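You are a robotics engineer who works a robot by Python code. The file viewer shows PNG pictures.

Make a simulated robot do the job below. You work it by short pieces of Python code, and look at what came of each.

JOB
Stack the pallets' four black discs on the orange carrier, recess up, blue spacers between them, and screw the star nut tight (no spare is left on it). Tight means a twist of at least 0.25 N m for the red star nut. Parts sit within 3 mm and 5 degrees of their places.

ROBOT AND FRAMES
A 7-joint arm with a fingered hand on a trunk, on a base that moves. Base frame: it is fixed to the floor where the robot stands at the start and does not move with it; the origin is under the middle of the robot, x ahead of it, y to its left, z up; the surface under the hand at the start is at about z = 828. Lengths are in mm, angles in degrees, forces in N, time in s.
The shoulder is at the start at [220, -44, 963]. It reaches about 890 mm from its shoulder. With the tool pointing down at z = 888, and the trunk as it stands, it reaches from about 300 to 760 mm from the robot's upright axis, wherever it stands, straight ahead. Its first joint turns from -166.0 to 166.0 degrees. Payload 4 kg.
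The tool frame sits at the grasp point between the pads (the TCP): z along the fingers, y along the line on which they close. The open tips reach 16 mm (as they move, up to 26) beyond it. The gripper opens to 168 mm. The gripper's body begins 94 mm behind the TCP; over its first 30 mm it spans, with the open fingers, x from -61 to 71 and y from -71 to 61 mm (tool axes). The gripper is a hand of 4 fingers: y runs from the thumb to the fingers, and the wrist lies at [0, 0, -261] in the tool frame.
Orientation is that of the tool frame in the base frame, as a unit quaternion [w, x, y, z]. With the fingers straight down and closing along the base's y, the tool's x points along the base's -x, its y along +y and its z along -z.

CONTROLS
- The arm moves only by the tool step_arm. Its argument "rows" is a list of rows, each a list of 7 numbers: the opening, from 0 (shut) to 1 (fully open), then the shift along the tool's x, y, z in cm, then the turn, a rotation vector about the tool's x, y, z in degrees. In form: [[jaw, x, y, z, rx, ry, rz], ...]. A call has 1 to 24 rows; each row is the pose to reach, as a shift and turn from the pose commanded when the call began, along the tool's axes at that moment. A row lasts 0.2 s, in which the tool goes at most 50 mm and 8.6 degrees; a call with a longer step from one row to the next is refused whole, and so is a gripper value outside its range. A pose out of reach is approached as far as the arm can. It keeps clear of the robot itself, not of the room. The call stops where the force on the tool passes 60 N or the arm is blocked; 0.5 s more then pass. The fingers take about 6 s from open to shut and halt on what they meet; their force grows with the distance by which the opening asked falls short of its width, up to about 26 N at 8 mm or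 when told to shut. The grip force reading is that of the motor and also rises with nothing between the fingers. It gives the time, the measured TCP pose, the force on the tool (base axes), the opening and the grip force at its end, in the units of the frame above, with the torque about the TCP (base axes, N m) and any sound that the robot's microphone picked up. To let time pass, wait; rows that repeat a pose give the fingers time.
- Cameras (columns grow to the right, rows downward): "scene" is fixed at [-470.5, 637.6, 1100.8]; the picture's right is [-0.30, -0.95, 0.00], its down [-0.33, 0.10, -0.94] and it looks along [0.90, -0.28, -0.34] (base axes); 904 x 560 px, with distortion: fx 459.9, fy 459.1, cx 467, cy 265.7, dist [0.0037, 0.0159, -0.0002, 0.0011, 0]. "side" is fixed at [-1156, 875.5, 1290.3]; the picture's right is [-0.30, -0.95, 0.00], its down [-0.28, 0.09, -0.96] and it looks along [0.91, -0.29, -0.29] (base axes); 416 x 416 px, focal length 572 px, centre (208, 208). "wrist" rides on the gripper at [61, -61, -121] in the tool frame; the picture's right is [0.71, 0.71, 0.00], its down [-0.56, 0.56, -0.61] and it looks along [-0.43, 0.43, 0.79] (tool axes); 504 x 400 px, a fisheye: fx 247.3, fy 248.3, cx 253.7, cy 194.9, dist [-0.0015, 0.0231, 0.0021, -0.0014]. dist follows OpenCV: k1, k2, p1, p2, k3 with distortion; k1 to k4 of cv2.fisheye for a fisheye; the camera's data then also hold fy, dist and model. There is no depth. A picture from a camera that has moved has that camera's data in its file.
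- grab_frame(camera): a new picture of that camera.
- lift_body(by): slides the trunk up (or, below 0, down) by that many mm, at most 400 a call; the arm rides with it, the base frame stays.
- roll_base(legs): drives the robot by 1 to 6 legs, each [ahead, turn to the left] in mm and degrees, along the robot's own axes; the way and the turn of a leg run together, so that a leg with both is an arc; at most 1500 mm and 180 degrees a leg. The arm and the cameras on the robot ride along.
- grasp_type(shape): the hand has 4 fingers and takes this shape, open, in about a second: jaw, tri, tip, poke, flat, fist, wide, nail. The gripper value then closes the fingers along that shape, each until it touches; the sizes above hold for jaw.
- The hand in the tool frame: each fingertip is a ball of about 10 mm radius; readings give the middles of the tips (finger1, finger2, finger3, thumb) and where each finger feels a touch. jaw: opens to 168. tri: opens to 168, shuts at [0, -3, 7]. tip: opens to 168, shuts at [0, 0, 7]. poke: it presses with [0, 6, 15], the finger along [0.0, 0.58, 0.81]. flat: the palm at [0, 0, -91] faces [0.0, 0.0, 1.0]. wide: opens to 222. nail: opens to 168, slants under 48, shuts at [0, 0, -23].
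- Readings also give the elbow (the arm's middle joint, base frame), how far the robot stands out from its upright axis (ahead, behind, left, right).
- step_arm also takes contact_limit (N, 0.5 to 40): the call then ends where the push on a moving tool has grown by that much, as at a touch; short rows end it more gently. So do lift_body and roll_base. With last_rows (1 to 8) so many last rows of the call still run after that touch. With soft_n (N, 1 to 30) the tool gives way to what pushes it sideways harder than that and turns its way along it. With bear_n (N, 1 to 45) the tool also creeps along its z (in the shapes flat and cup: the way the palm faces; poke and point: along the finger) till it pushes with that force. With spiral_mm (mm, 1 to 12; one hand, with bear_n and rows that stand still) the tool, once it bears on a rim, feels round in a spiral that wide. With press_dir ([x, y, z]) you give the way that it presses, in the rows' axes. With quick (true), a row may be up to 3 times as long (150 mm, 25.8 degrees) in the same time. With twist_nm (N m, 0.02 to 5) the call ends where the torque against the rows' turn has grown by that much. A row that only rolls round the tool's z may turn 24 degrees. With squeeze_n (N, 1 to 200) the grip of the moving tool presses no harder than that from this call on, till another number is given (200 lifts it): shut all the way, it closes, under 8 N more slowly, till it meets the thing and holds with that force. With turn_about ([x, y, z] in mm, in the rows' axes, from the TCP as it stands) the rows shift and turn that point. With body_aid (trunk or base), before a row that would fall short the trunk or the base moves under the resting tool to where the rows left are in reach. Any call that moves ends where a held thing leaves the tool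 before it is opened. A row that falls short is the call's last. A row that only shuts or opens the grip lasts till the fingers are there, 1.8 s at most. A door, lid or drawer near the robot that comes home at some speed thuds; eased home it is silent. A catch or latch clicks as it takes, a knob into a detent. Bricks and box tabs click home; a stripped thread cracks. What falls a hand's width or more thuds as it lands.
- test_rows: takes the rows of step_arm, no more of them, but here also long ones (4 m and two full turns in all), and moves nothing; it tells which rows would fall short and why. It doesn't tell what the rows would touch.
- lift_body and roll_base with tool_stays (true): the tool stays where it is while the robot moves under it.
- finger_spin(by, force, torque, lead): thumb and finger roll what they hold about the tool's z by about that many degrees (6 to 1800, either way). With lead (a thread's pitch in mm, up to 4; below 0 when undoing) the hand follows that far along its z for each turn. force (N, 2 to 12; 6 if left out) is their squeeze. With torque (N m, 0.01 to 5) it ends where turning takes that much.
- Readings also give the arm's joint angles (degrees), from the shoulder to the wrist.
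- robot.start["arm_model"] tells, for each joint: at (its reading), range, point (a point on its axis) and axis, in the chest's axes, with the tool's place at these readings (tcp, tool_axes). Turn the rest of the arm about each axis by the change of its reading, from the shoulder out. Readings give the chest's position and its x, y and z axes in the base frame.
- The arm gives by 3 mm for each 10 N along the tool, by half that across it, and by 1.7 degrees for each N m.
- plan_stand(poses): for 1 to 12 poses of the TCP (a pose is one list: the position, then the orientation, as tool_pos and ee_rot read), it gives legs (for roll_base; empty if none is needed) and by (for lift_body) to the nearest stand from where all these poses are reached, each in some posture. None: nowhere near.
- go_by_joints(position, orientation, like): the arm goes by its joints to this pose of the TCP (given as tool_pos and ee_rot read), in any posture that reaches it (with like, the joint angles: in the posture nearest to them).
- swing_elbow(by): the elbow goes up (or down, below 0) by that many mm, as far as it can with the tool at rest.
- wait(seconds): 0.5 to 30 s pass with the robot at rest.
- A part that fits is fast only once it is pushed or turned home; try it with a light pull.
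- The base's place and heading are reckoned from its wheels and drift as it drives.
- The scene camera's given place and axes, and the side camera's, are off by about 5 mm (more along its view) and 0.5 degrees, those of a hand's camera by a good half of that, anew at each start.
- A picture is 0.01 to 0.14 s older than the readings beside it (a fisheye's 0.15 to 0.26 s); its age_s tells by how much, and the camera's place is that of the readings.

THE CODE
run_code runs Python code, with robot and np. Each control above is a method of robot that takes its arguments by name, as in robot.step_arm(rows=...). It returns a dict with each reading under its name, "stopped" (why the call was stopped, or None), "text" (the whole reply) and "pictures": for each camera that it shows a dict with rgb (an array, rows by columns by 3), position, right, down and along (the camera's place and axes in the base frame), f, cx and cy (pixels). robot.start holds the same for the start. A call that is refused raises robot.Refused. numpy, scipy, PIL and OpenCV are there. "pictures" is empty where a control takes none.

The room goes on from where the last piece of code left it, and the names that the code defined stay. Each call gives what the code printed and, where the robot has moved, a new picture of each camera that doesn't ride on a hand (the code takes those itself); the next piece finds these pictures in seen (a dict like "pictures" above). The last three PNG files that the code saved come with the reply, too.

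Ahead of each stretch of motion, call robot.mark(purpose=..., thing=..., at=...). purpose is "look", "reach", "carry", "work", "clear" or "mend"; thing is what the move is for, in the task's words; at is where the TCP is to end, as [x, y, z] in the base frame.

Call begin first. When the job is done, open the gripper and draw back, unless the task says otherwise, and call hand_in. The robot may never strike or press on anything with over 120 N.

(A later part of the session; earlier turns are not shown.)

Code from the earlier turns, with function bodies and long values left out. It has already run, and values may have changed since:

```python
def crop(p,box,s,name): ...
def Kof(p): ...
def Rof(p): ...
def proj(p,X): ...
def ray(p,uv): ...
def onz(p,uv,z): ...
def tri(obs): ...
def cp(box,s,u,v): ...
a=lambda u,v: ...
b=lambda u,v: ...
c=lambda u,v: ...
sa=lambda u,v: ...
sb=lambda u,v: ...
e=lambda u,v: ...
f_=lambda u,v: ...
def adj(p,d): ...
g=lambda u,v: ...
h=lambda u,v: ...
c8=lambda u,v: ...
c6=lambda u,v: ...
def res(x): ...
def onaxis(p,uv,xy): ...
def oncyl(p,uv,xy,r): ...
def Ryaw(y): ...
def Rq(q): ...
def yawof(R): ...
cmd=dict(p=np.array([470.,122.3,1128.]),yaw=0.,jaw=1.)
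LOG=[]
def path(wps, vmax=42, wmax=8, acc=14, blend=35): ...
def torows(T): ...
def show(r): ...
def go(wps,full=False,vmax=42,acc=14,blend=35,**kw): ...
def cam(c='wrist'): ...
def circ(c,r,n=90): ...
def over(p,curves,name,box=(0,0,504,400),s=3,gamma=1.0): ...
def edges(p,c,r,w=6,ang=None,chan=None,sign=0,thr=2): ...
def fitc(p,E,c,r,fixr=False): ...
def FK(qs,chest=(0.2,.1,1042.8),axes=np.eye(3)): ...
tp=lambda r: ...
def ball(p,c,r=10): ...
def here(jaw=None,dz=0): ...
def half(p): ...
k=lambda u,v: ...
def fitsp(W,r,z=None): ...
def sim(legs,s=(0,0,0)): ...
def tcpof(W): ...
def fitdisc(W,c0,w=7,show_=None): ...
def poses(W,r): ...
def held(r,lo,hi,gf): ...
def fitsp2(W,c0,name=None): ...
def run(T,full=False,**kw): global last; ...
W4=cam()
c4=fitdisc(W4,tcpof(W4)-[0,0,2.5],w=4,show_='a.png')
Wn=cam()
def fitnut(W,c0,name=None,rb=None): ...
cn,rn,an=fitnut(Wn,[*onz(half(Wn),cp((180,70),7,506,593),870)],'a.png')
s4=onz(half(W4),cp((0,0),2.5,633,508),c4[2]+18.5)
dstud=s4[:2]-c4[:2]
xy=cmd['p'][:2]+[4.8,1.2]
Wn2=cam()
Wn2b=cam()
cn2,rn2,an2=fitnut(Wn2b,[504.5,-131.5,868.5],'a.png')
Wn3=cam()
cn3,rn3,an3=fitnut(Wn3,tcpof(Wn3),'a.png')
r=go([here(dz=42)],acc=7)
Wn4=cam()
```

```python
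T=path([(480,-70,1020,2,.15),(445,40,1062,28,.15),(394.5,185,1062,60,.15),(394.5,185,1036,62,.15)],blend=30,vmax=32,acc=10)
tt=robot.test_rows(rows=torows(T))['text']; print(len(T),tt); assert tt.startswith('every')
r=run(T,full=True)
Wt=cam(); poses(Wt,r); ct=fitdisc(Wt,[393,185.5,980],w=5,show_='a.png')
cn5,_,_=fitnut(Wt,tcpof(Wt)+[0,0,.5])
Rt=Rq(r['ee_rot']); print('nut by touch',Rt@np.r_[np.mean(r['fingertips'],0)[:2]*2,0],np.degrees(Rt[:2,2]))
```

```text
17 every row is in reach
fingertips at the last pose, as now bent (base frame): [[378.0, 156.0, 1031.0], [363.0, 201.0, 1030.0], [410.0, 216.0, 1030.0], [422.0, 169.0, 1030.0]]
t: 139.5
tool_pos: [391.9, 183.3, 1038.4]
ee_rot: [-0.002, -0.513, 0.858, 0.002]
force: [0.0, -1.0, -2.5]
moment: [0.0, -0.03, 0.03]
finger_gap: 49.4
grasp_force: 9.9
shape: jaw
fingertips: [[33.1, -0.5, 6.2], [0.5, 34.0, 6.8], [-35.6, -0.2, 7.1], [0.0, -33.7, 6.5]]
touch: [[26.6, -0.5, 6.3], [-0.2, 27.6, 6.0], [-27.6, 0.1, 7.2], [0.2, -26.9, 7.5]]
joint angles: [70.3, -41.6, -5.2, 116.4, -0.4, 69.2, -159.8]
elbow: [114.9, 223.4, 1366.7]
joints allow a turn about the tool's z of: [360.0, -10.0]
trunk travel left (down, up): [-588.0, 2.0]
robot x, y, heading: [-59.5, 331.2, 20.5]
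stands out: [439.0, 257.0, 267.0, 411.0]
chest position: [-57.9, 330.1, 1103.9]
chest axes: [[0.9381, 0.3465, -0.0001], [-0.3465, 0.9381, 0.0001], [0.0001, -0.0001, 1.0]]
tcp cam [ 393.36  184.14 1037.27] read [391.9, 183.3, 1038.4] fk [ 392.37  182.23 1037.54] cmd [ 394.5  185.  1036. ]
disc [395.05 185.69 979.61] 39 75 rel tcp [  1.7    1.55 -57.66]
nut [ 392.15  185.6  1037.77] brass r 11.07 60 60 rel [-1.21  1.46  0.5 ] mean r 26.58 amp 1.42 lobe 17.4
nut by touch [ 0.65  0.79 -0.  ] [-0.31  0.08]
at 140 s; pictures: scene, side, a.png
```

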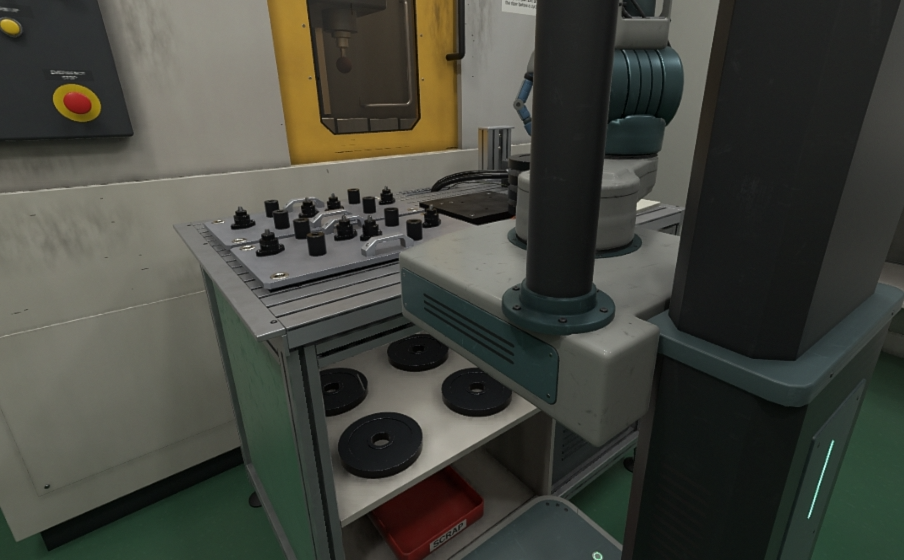

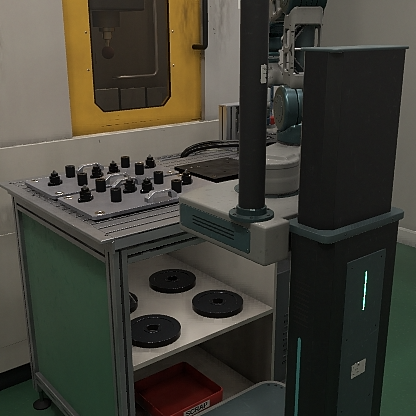

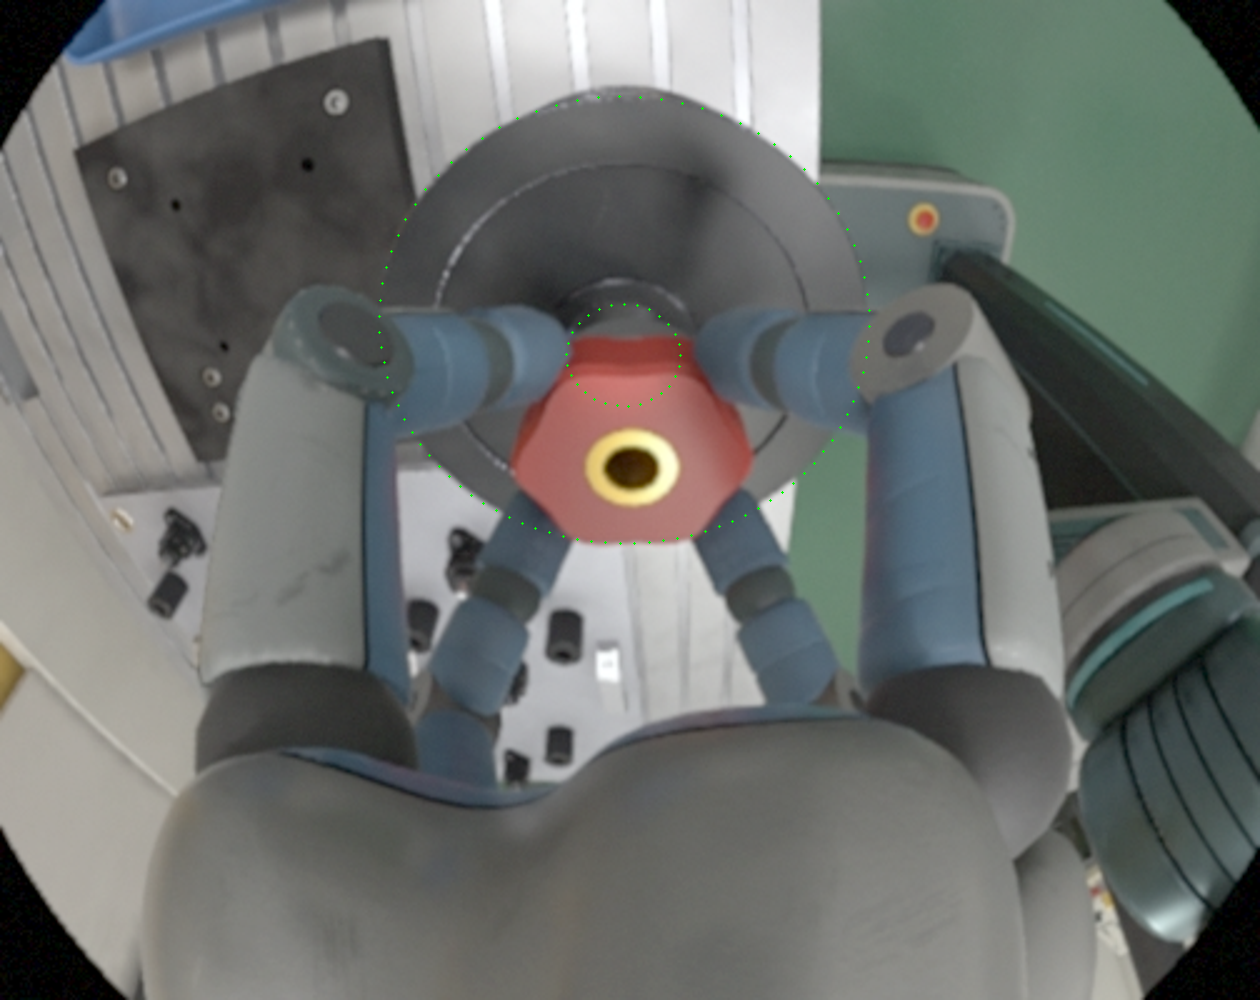

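```python
cmd['p'][2]+=1.5
xy=cmd['p'][:2]+[2.1,.5]
T=[(*xy,z,62,.15) for z in [1034,1031]+list(np.arange(1029,1008,-1.5))]
r=run(T,contact_limit=4,full=True)
Wt=cam(); poses(Wt,r); ct=fitdisc(Wt,[394,185.5,980],w=5,show_='a.png')
cn5,_,_=fitnut(Wt,tcpof(Wt)+[0,0,1],'b.png')
```

```text
t: 143.0
tool_pos: [393.6, 184.5, 1015.2]
ee_rot: [-0.002, -0.513, 0.858, 0.002]
force: [-0.7, -0.2, -1.5]
moment: [0.0, -0.03, 0.05]
finger_gap: 49.0
grasp_force: 10.1
shape: jaw
fingertips: [[33.1, -0.5, 6.2], [0.5, 34.0, 6.8], [-35.6, -0.2, 7.1], [-0.3, -32.7, 6.8]]
touch: [[26.6, 0.1, 6.0], [-0.1, 27.5, 5.3], [-28.2, -0.1, 7.3], [-0.5, -26.5, 7.0]]
joint angles: [70.3, -41.8, -3.4, 119.1, -0.3, 64.5, -159.6]
elbow: [124.3, 221.2, 1367.7]
joints allow a turn about the tool's z of: [360.0, -10.0]
trunk travel left (down, up): [-588.0, 2.0]
robot x, y, heading: [-59.5, 331.2, 20.5]
stands out: [442.0, 257.0, 267.0, 411.0]
chest position: [-57.9, 330.1, 1103.8]
chest axes: [[0.938, 0.3466, 0.0], [-0.3466, 0.938, 0.0001], [0.0001, -0.0001, 1.0]]
stopped in row 15: the force on the tool changed by as much as was asked; the commanded pose now lies on the row's line, as far along as the tool got
tcp cam [ 393.56  186.23 1015.64] read [393.6, 184.5, 1015.2] fk [ 395.3   182.7  1015.21] cmd [ 396.6  185.5 1015.2]
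disc [393.04 186.8  980.31] 50 82 rel tcp [ -0.52   0.57 -35.34]
nut [ 392.47  187.34 1016.64] brass r 10.99 60 60 rel [-1.09  1.11  1.  ] mean r 26.52 amp 1.47 lobe 17.9
at 143 s; pictures: scene, side, a.png, b.png
```

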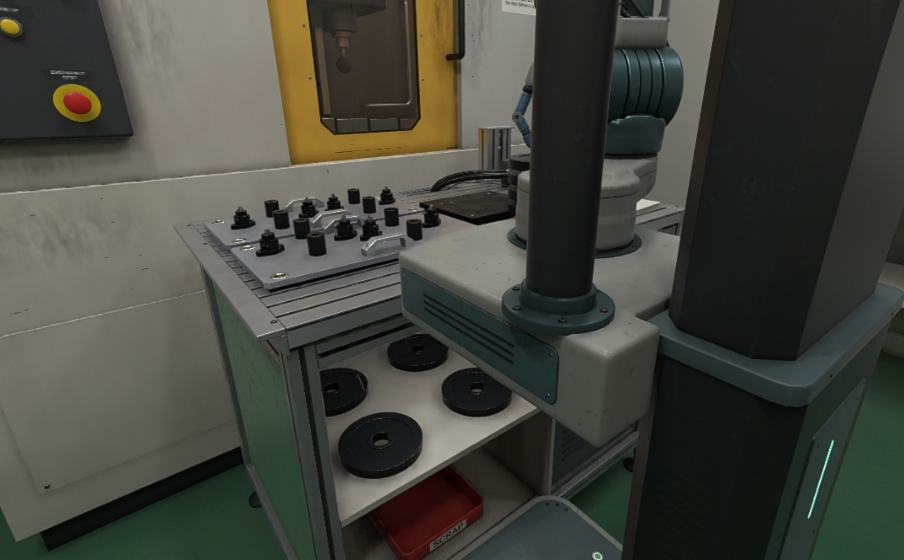

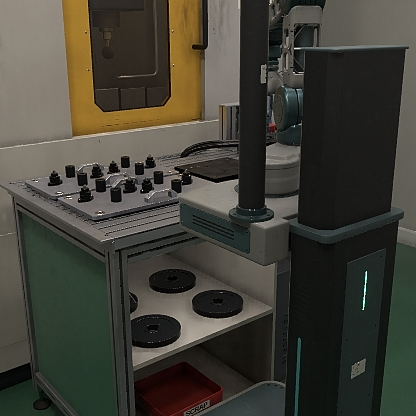

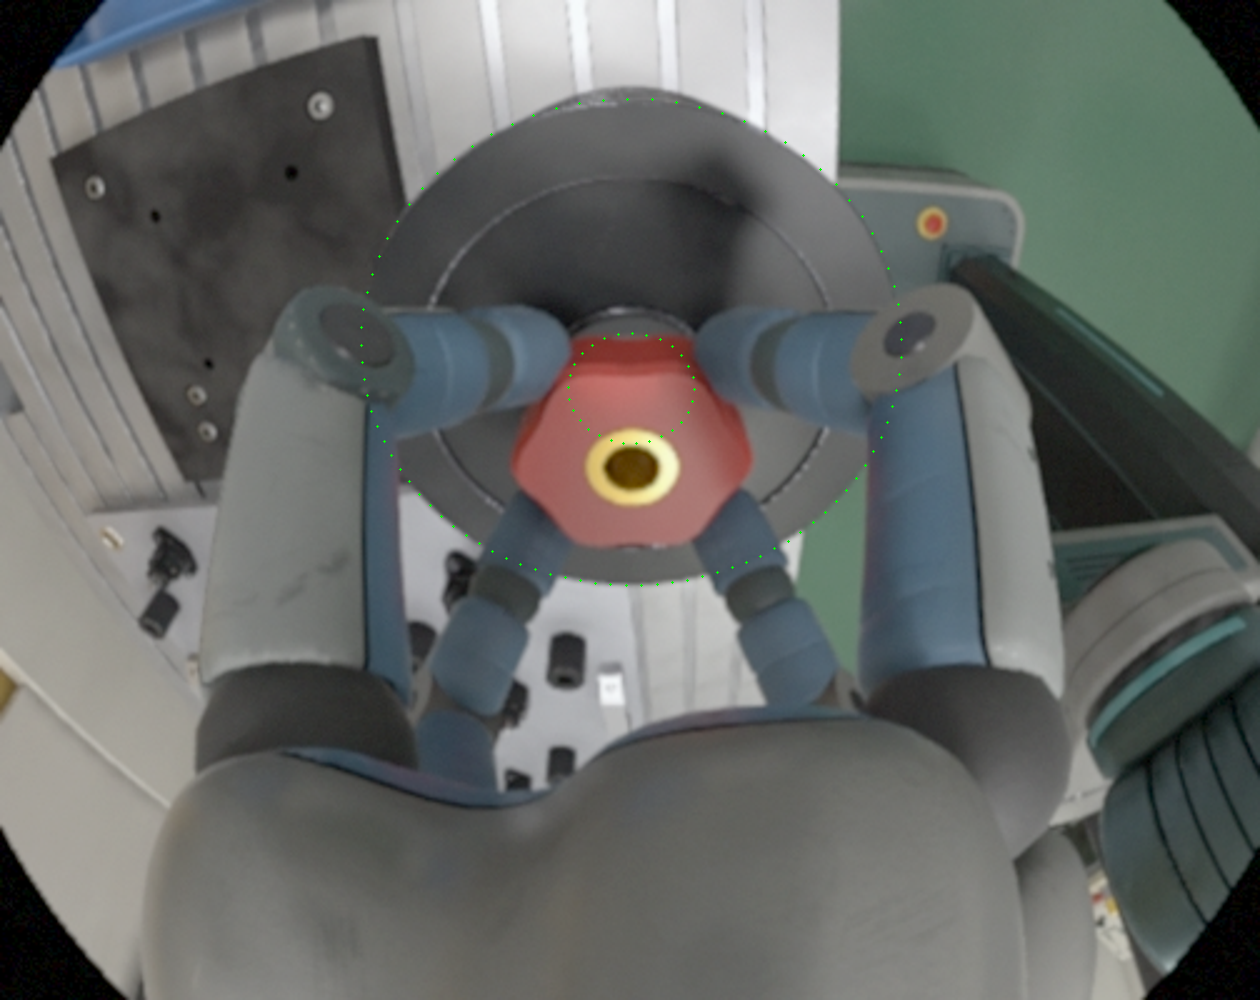

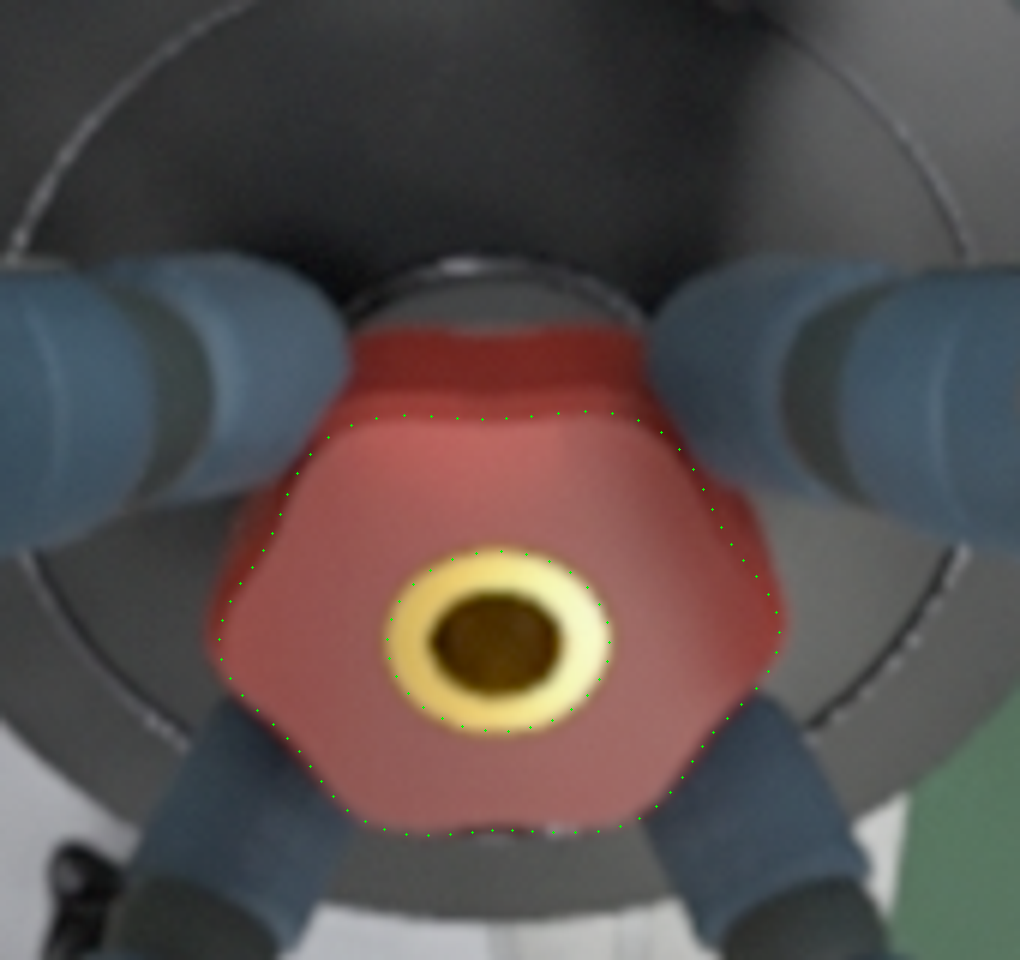

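```python
def rolls(total,step=20,jaw=.15):
    s=np.sign(total); n=int(np.ceil((abs(total)-step)/step))
    inc=np.array([.5]+[1]*n+[.5]); a_=np.cumsum(inc)/inc.sum()*total
    return [[jaw,0,0,0,0,0,float(x)] for x in a_]
def turn(total,step=20,jaw=.15,**kw):
    global last
    r=robot.step_arm(rows=rolls(total,step,jaw),**kw); last=r; LOG.append(r)
    y=yawof(Rq(r['ee_rot'])); cmd['yaw']=y; cmd['jaw']=jaw; cmd['p'][2]=r['tool_pos'][2]
    return r
print(robot.test_rows(rows=rolls(320))['text'])
robot.mark(purpose='work',thing='red star nut',at=[394,185,1009])
try: r=turn(320,bear_n=4,twist_nm=.3,turn_about=[-1.1,.4,0])
except robot.Refused as ex:
    print('refused',ex); r=turn(320,bear_n=4,twist_nm=.3)
print(r['text'])
Wt=cam(); poses(Wt,r); ct=fitdisc(Wt,[394,185.5,980],w=5,show_='a.png')
cn5,_,_=fitnut(Wt,tcpof(Wt)+[0,0,1])
```

```text
every row is in reach
fingertips at the last pose, as now bent (base frame): [[402.0, 153.0, 1008.0], [362.0, 178.0, 1008.0], [388.0, 219.0, 1007.0], [428.0, 192.0, 1007.0]]
t: 146.9
tool_pos: [394.0, 185.9, 1012.2]
ee_rot: [-0.001, 0.776, -0.631, -0.001]
force: [-3.6, -1.9, 3.2]
moment: [-0.01, 0.05, 0.01]
finger_gap: 49.0
grasp_force: 9.8
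shape: jaw
fingertips: [[33.1, -0.5, 6.2], [0.5, 34.0, 6.8], [-35.6, -0.2, 7.1], [-0.3, -32.7, 6.8]]
touch: [[25.7, 0.2, 5.3], [1.1, 28.4, 6.0], [-27.8, 0.4, 6.0], [0.0, -25.8, 7.0]]
joint angles: [21.2, 34.5, -5.1, 121.4, -0.2, 63.9, 132.9]
elbow: [173.0, 342.8, 1368.8]
joints allow a turn about the tool's z of: [40.0, -330.0]
trunk travel left (down, up): [-588.0, 2.0]
robot x, y, heading: [-59.5, 331.2, 20.5]
stands out: [455.0, 257.0, 267.0, 388.0]
chest position: [-60.0, 333.7, 1103.7]
chest axes: [[0.9381, 0.3464, 0.0005], [-0.3464, 0.9381, 0.0], [-0.0005, -0.0002, 1.0]]
tcp cam [ 395.4   187.19 1014.45] read [394.0, 185.9, 1012.2] fk [ 394.36  187.47 1012.95] cmd [ 396.6  185.5 1012.2]
disc [394.8  187.5  980.86] 56 75 rel tcp [ -0.6   0.3 -33.6]
nut [ 393.51  187.57 1015.45] brass r 10.93 60 60 rel [-1.89  0.38  1.  ] mean r 26.46 amp 1.53 lobe 57.1
at 147 s; pictures: scene, side, a.png
```

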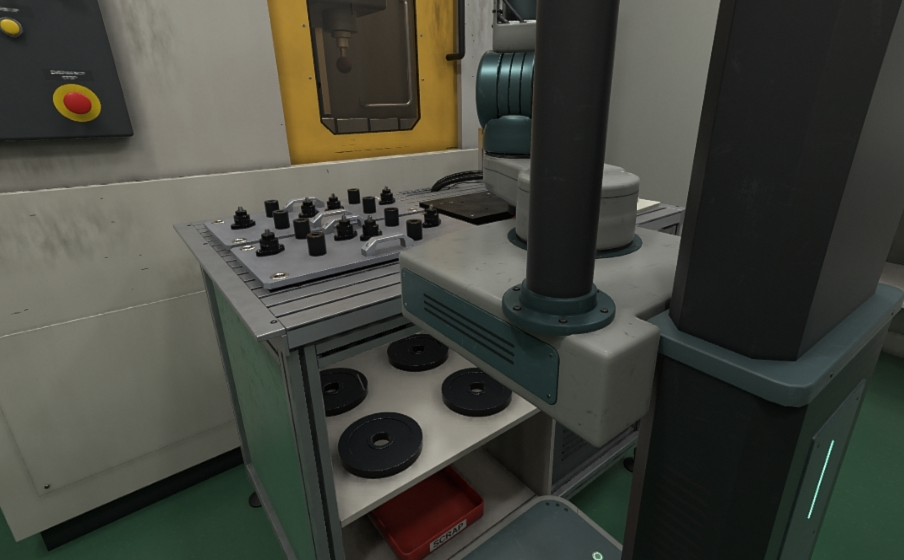

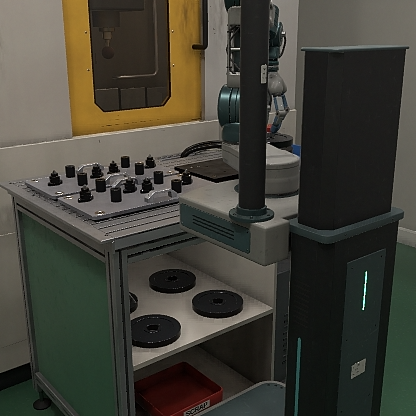

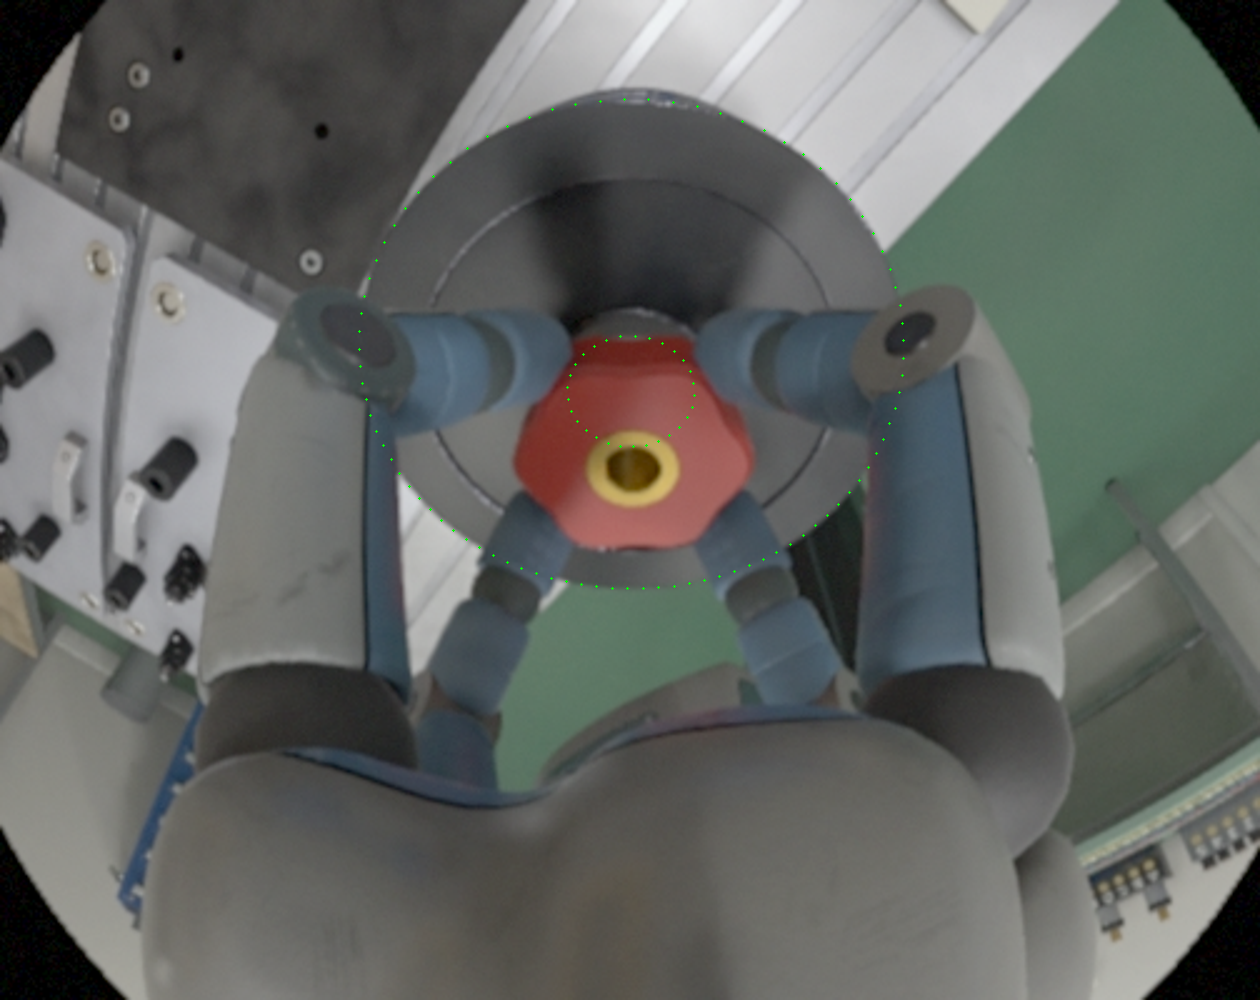

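```python
BIAS=np.array([0.73,0.23,0])  # camera bias in tool axes, from parts centred in the grip
def rewind(total=-330):
    rows=[[.42,0,0,0,0,0,0]]+rolls(total,23.9,.42)
    r=robot.step_arm(rows=rows); LOG.append(r)
    cmd['yaw']=yawof(Rq(r['ee_rot'])); cmd['jaw']=.42; show(r); print(r['joint angles'],r.get("joints allow a turn about the tool's z of"))
    W=cam(); ct=fitdisc(W,[*tcpof(W)[:2],980],w=5); cn_,rr,an_=fitnut(W,tcpof(W)+[0,0,1],rb=11.0,name='b.png')
    off=(ct-tcpof(W)-Rq(r['ee_rot'])@BIAS)[:2]+dstud
    print('offset',off,'nut top over disc %.1f'%(cn_[2]-ct[2]))
    return r,off,cn_[2]-tcpof(W)[2]
r,off,dz=rewind(-330)
```

```text
t 151.8 stop None pos [397.9, 184.9, 1011.3] cmd [ 396.6  185.5 1012.2] yaw 72.2 tilt [-0.03 -0.16] F [-0.3, 0.0, 0.1] M [-0.05, 0.01, 0.01] gap 70.5 gf 0.1
[68.0, -39.2, -4.0, 120.5, 0.4, 63.4, -170.9] [360.0, 0.0]
disc [397.34 185.11 978.6 ] 55 84 rel tcp [ -1.11  -0.15 -32.06]
nut [ 396.37  184.15 1015.61] brass r 11.38 60 60 rel [-2.08 -1.11  4.95] mean r 26.19 amp 1.46 lobe 2.2
offset [-0.87  0.16] nut top over disc 37.0
at 152 s; pictures: scene, side, b.png
```

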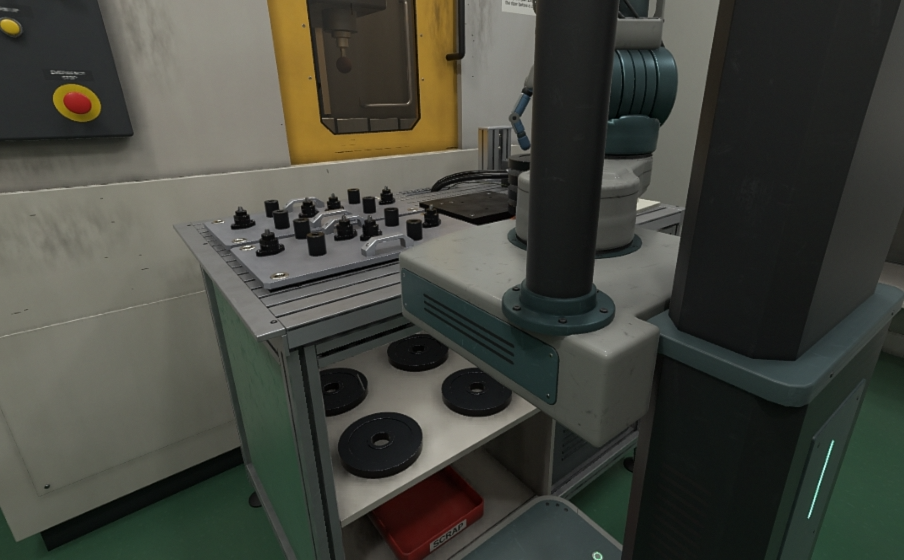

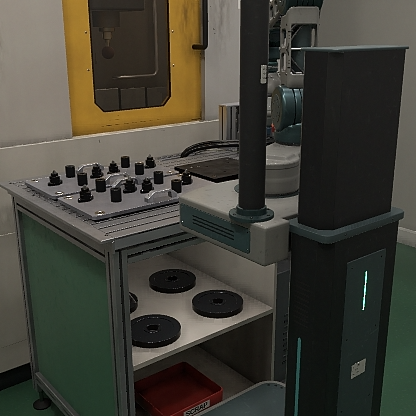

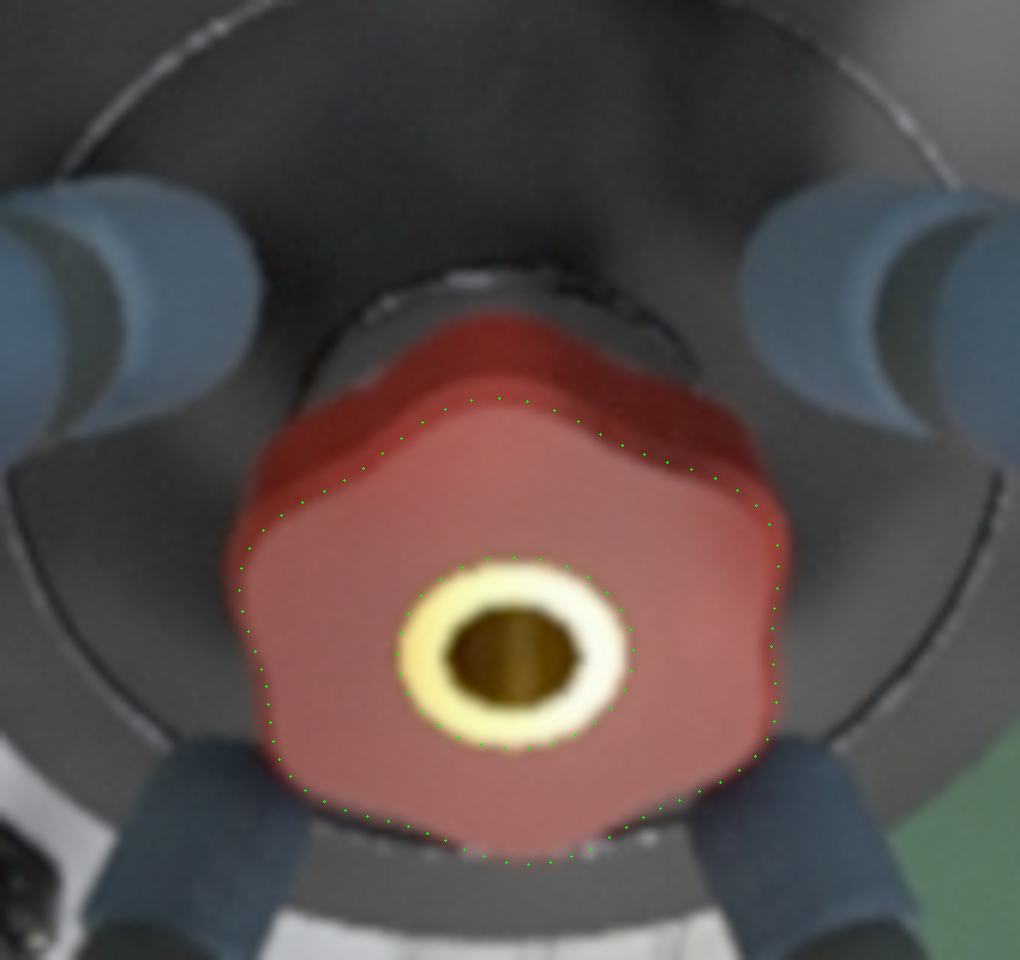

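```python
def regrip(d):
    r=run([(*(cmd['p']+d),cmd['yaw'],.38),(*(cmd['p']+d),cmd['yaw'],.15)],squeeze_n=10); print(r.get('touch'))
    assert held(r,44,56,6)
    return r,[float(x) for x in np.mean(r['fingertips'],0)[:2]*2]+[0.]
r,ab=regrip(np.array([-1.7,.3,1.2])); print(ab)
r=turn(355,bear_n=3,twist_nm=.3,turn_about=ab); print(r['text'])
Wt=cam(); poses(Wt,r); ct=fitdisc(Wt,[*tcpof(Wt)[:2],980],w=5)
cn5,_,_=fitnut(Wt,tcpof(Wt)+[0,0,1],'a.png')
```

```text
t 152.9 stop None pos [394.7, 185.4, 1012.1] cmd [ 394.9  185.8 1013.4] yaw 71.6 tilt [ 0.07 -0.09] F [0.1, 0.0, 0.8] M [0.0, 0.0, 0.02] gap 51.2 gf 10.1
[[26.9, 0.0, 6.1], [0.3, 27.2, 6.0], [-26.8, -0.2, 6.2], [0.7, -26.3, 5.9]]
[-0.3000000000000007, 0.5, 0.0]
t: 157.3
tool_pos: [396.0, 184.9, 1010.5]
ee_rot: [0.001, -0.621, 0.784, -0.001]
force: [0.4, 1.3, 3.1]
moment: [0.01, 0.02, 0.05]
finger_gap: 51.6
grasp_force: 10.1
shape: jaw
fingertips: [[33.9, 0.4, 5.5], [-0.2, 34.6, 5.5], [-34.3, -0.2, 5.8], [0.0, -33.8, 6.0]]
touch: [[27.1, -0.3, 5.9], [0.6, 27.0, 6.0], [-27.0, 1.1, 6.0], [-0.2, -27.0, 6.3]]
joint angles: [14.9, 43.6, -3.0, 119.5, 0.0, 63.5, 155.1]
elbow: [180.6, 355.7, 1368.5]
joints allow a turn about the tool's z of: [20.0, -360.0]
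trunk travel left (down, up): [-588.0, 2.0]
robot x, y, heading: [-59.5, 331.2, 20.5]
stands out: [448.0, 257.0, 267.0, 408.0]
chest position: [-58.3, 332.6, 1103.5]
chest axes: [[0.938, 0.3466, 0.0002], [-0.3466, 0.938, 0.0], [-0.0001, -0.0001, 1.0]]
tcp cam [ 395.7   187.01 1011.39] read [396.0, 184.9, 1010.5] fk [ 394.68  186.7  1011.05] cmd [ 394.9  185.8 1010.5]
disc [395.44 186.83 980.04] 47 73 rel tcp [ -0.25  -0.18 -31.35]
nut [ 394.42  187.56 1012.39] brass r 11.41 60 60 rel [-1.27  0.55  1.  ] mean r 26.62 amp 1.43 lobe 3.2
at 157 s; pictures: scene, side, a.png
```

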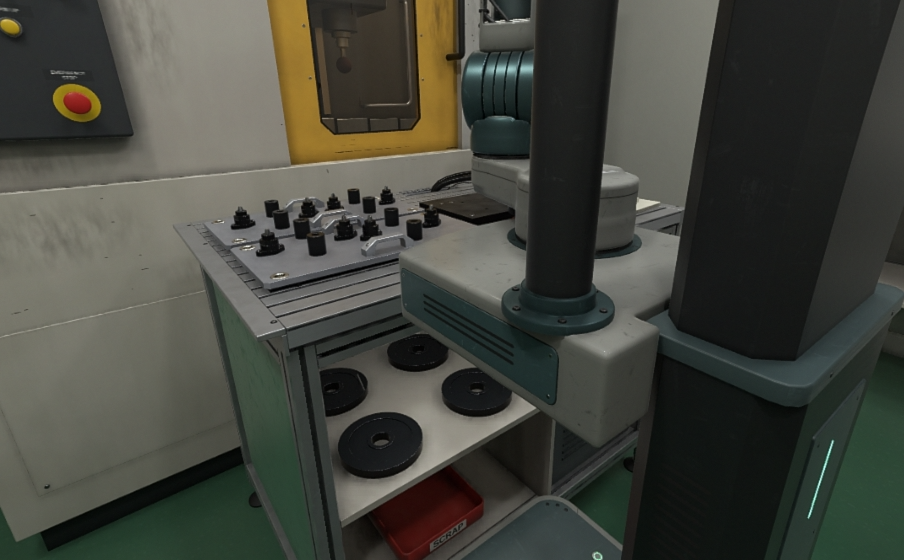

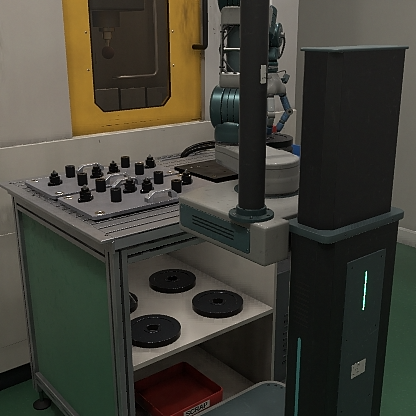

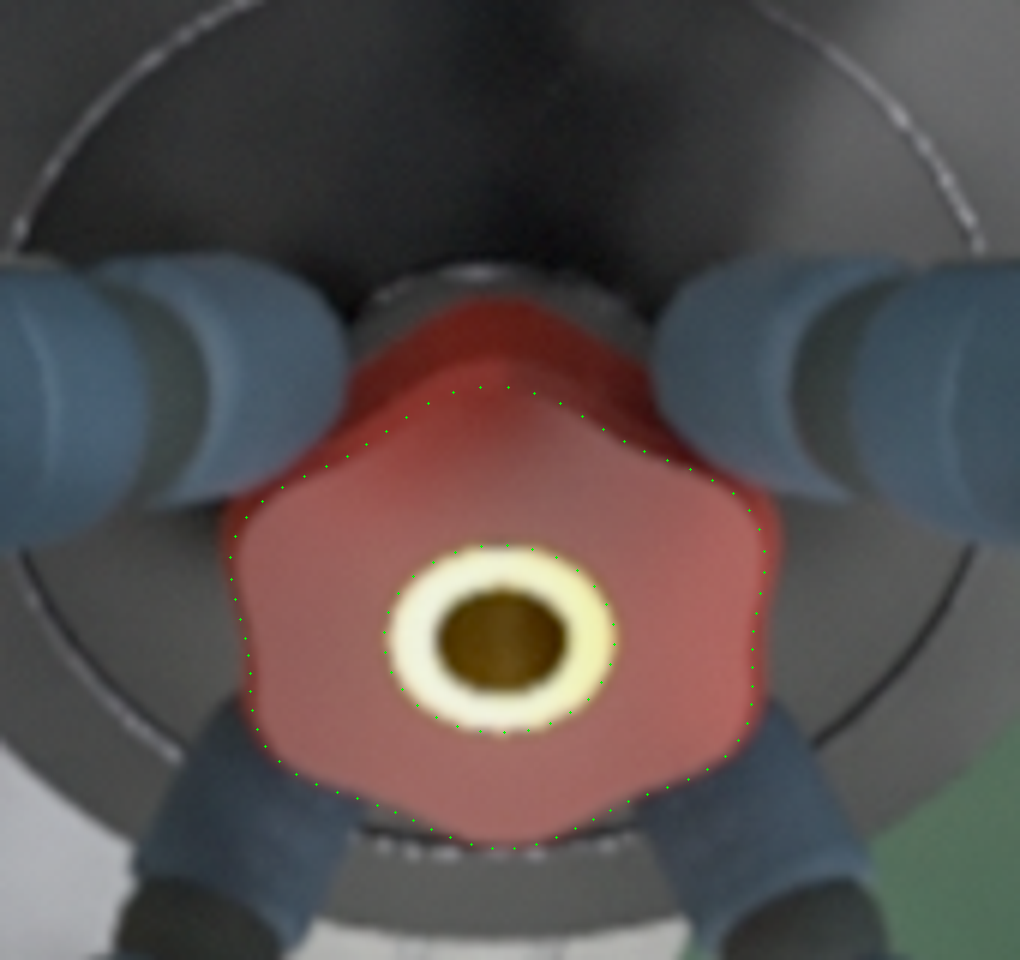

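```python
r,off,dz=rewind(-330)
r,ab=regrip(np.r_[np.clip(off+[-.5,0],-2,2),.8]); print(ab)
r=turn(330,step=18,bear_n=3,twist_nm=.3,turn_about=ab); print(r['text'])
Wt=cam(); poses(Wt,r); ct=fitdisc(Wt,[*tcpof(Wt)[:2],980],w=5)
cn5,_,_=fitnut(Wt,tcpof(Wt)+[0,0,1],'a.png')
```

```text
t 161.6 stop None pos [395.4, 184.7, 1010.8] cmd [ 394.9  185.8 1010.5] yaw 47.3 tilt [-0.06 -0.15] F [-0.8, 0.0, -1.0] M [0.02, -0.01, 0.03] gap 72.3 gf 0.1
[61.8, -29.9, -6.3, 123.1, 0.5, 63.2, -149.4] [350.0, -30.0]
disc [393.15 185.44 978.66] 54 80 rel tcp [ -1.13   0.35 -31.38]
nut [ 392.84  186.93 1010.77] brass r 10.97 60 60 rel [-1.44  1.85  0.73] mean r 26.85 amp 1.70 lobe 3.3
offset [-0.67  0.42] nut top over disc 32.1
t 162.9 stop None pos [394.0, 186.9, 1012.4] cmd [ 393.73  186.22 1011.3 ] yaw 47.0 tilt [-0.16 -0.2 ] F [1.2, 0.2, 0.0] M [0.05, 0.0, 0.01] gap 51.2 gf 10.1
[[27.4, 0.1, 5.5], [0.3, 27.5, 6.1], [-27.3, 0.0, 6.1], [-0.3, -26.7, 5.9]]
[-0.7499999999999971, -0.6499999999999986, 0.0]
t: 167.4
tool_pos: [393.6, 185.5, 1008.9]
ee_rot: [0.001, -0.62, 0.785, 0.002]
force: [1.8, 0.0, 3.9]
moment: [0.05, -0.01, 0.07]
finger_gap: 52.2
grasp_force: 9.8
shape: jaw
fingertips: [[33.4, -0.1, 5.8], [0.2, 32.2, 6.1], [-34.8, 0.5, 6.4], [0.1, -34.1, 6.3]]
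touch: [[27.2, 0.0, 5.8], [-0.4, 26.6, 6.2], [-28.0, -0.9, 5.4], [0.3, -27.2, 6.1]]
joint angles: [12.9, 46.7, -1.9, 118.6, -0.2, 63.4, 154.2]
elbow: [183.7, 358.3, 1368.3]
joints allow a turn about the tool's z of: [20.0, -360.0]
trunk travel left (down, up): [-588.0, 2.0]
robot x, y, heading: [-59.5, 331.2, 20.5]
stands out: [447.0, 257.0, 267.0, 408.0]
chest position: [-58.2, 332.6, 1103.5]
chest axes: [[0.938, 0.3466, 0.0], [-0.3466, 0.938, 0.0], [0.0, 0.0, 1.0]]
tcp cam [ 394.63  186.02 1010.61] read [393.6, 185.5, 1008.9] fk [ 394.31  185.85 1009.55] cmd [ 393.73  186.22 1008.9 ]
disc [395.13 186.31 980.95] 49 71 rel tcp [  0.5    0.3  -29.66]
nut [ 394.24  187.18 1011.61] brass r 11.37 60 60 rel [-0.39  1.16  1.  ] mean r 26.54 amp 1.58 lobe 32.3
at 167 s; pictures: scene, side, b.png, a.png
```

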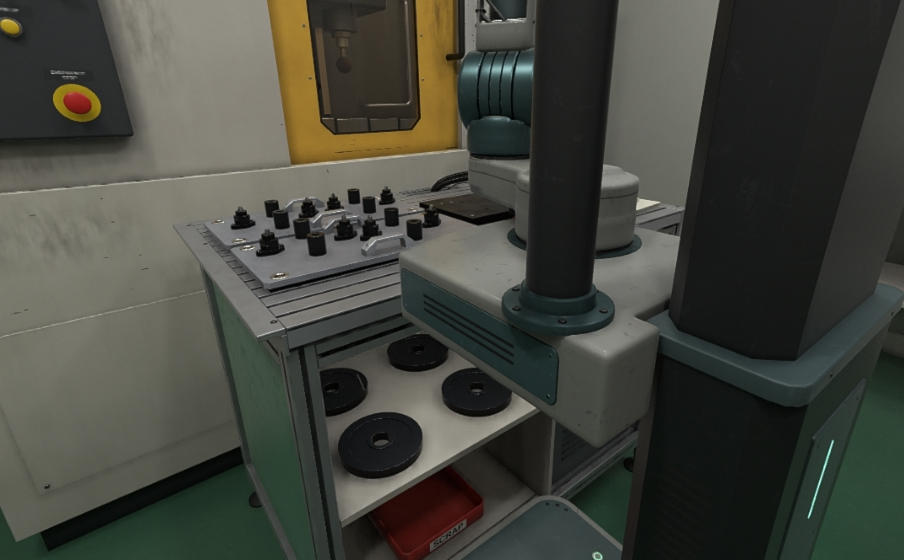

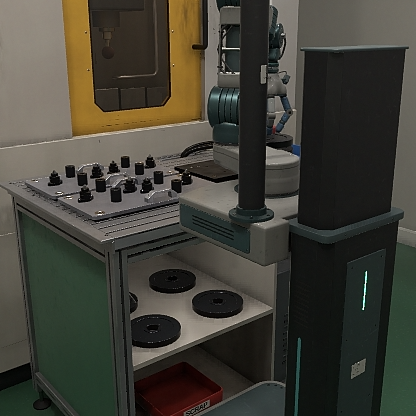

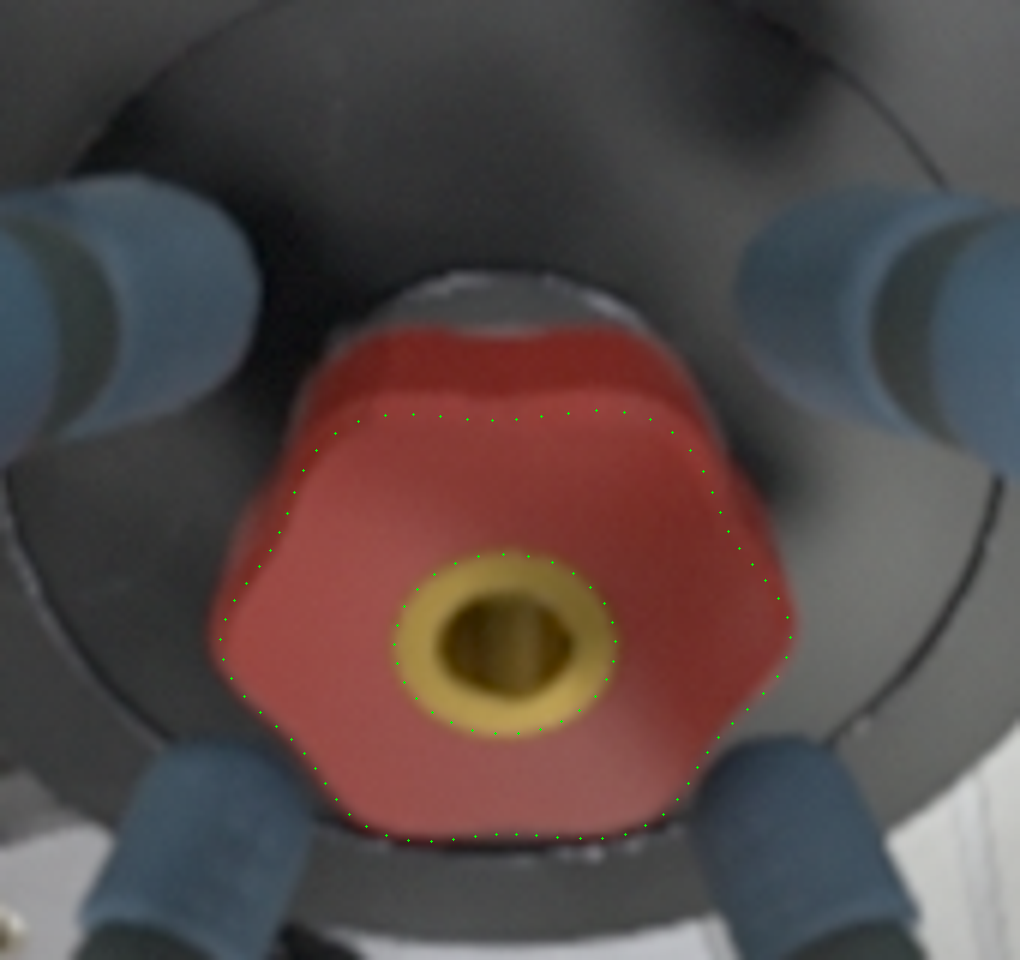

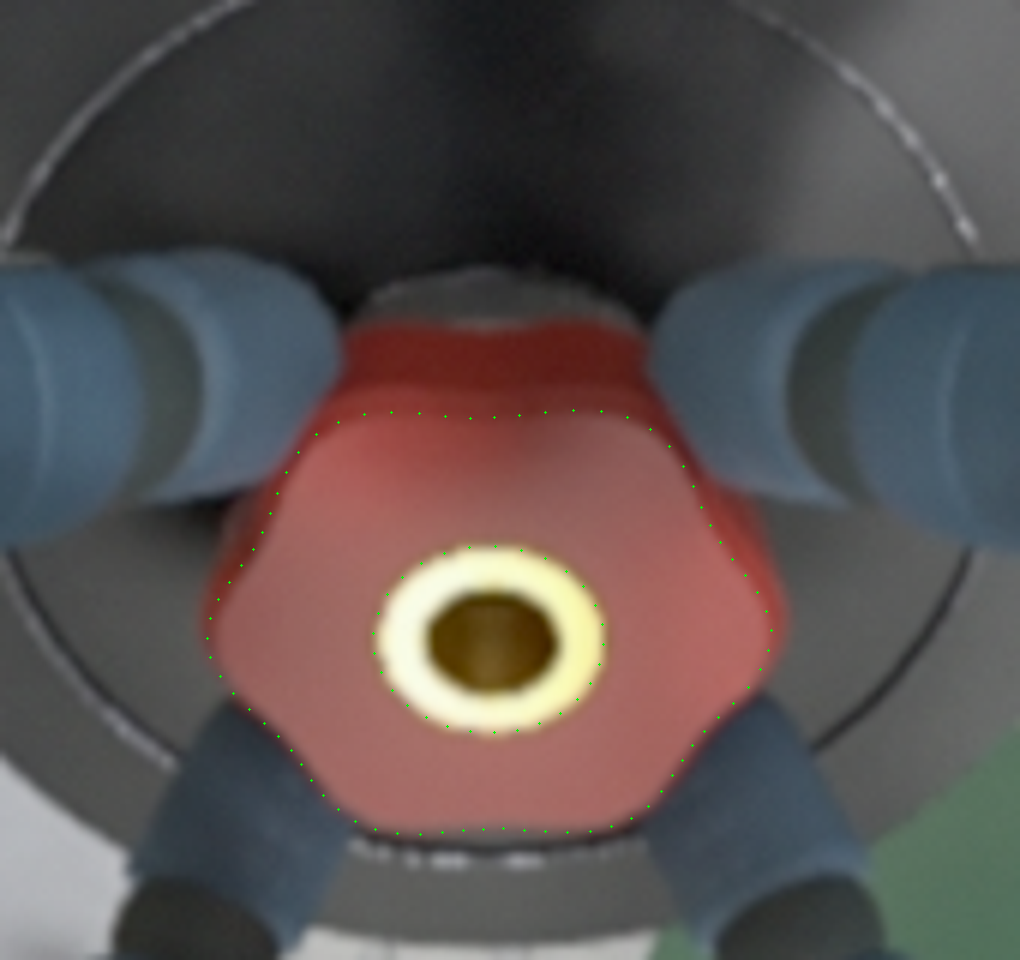

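```python
r,off,dz=rewind(-300)
d=np.r_[np.clip(off+[-.2,0],-2,2),.8]
r=run([(*(cmd['p']+d),cmd['yaw'],.38),(*(cmd['p']+d),cmd['yaw'],.15)],squeeze_n=14); print(r.get('touch')); assert held(r,44,56,6)
ab=[float(x) for x in np.mean(r['fingertips'],0)[:2]*2]+[0.]; y0=cmd['yaw']
r=turn(300,step=13.5,bear_n=3,twist_nm=.3,turn_about=ab); print(r['text']); print('turned',(y0-cmd['yaw'])%360)
Wt=cam(); poses(Wt,r); ct=fitdisc(Wt,[*tcpof(Wt)[:2],980],w=5)
cn5,_,an5=fitnut(Wt,tcpof(Wt)+[0,0,1],'a.png')
```

```text
t 171.6 stop None pos [393.4, 186.0, 1007.6] cmd [ 393.73  186.22 1008.9 ] yaw 17.0 tilt [ 0.02 -0.11] F [0.4, -0.6, -0.4] M [0.01, -0.02, -0.01] gap 71.4 gf 0.1
[55.1, -19.5, -8.2, 125.4, 0.3, 62.8, -122.7] [320.0, -60.0]
disc [393.77 183.66 979.59] 63 83 rel tcp [  0.67  -0.26 -28.77]
nut [ 394.21  184.92 1009.98] brass r 11.06 60 60 rel [1.1  1.   1.63] mean r 26.86 amp 1.59 lobe 32.1
offset [ 1.23 -0.58] nut top over disc 30.4
t 172.8 stop None pos [395.0, 184.6, 1008.5] cmd [ 394.76  185.65 1009.7 ] yaw 17.0 tilt [0. 0.] F [-0.7, -0.1, -0.6] M [0.1, 0.0, -0.01] gap 49.9 gf 14.2
[[27.1, 0.2, 7.2], [0.2, 27.0, 6.2], [-27.4, 0.3, 7.0], [-0.2, -27.2, 5.9]]
t: 178.2
tool_pos: [394.8, 185.0, 1007.2]
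ee_rot: [0.0, -0.621, 0.784, 0.001]
force: [1.6, 2.5, 3.1]
moment: [0.01, -0.01, 0.04]
finger_gap: 49.9
grasp_force: 14.0
shape: jaw
fingertips: [[33.0, 0.2, 5.0], [0.1, 33.6, 6.3], [-34.1, -0.1, 6.1], [-0.2, -34.0, 6.6]]
touch: [[26.9, -0.5, 5.7], [0.6, 27.5, 5.8], [-28.0, -0.9, 5.4], [0.3, -26.9, 6.1]]
joint angles: [11.5, 48.7, -0.9, 118.0, -0.3, 63.0, 153.6]
elbow: [187.5, 358.1, 1366.3]
joints allow a turn about the tool's z of: [20.0, -350.0]
trunk travel left (down, up): [-588.0, 2.0]
robot x, y, heading: [-59.5, 331.2, 20.5]
stands out: [447.0, 257.0, 267.0, 409.0]
chest position: [-58.2, 332.9, 1103.2]
chest axes: [[0.9381, 0.3464, -0.0001], [-0.3464, 0.9381, -0.0003], [0.0, 0.0003, 1.0]]
turned 300.2569927164714
tcp cam [ 395.95  186.39 1007.57] read [394.8, 185.0, 1007.2] fk [ 394.94  185.37 1006.89] cmd [ 394.76  185.65 1007.2 ]
disc [395.8  187.12 980.26] 47 75 rel tcp [ -0.15   0.73 -27.31]
nut [ 394.39  188.27 1008.57] brass r 11.42 60 60 rel [-1.56  1.88  1.  ] mean r 27.12 amp 1.59 lobe 32.3
at 178 s; pictures: scene, side, b.png, a.png
```

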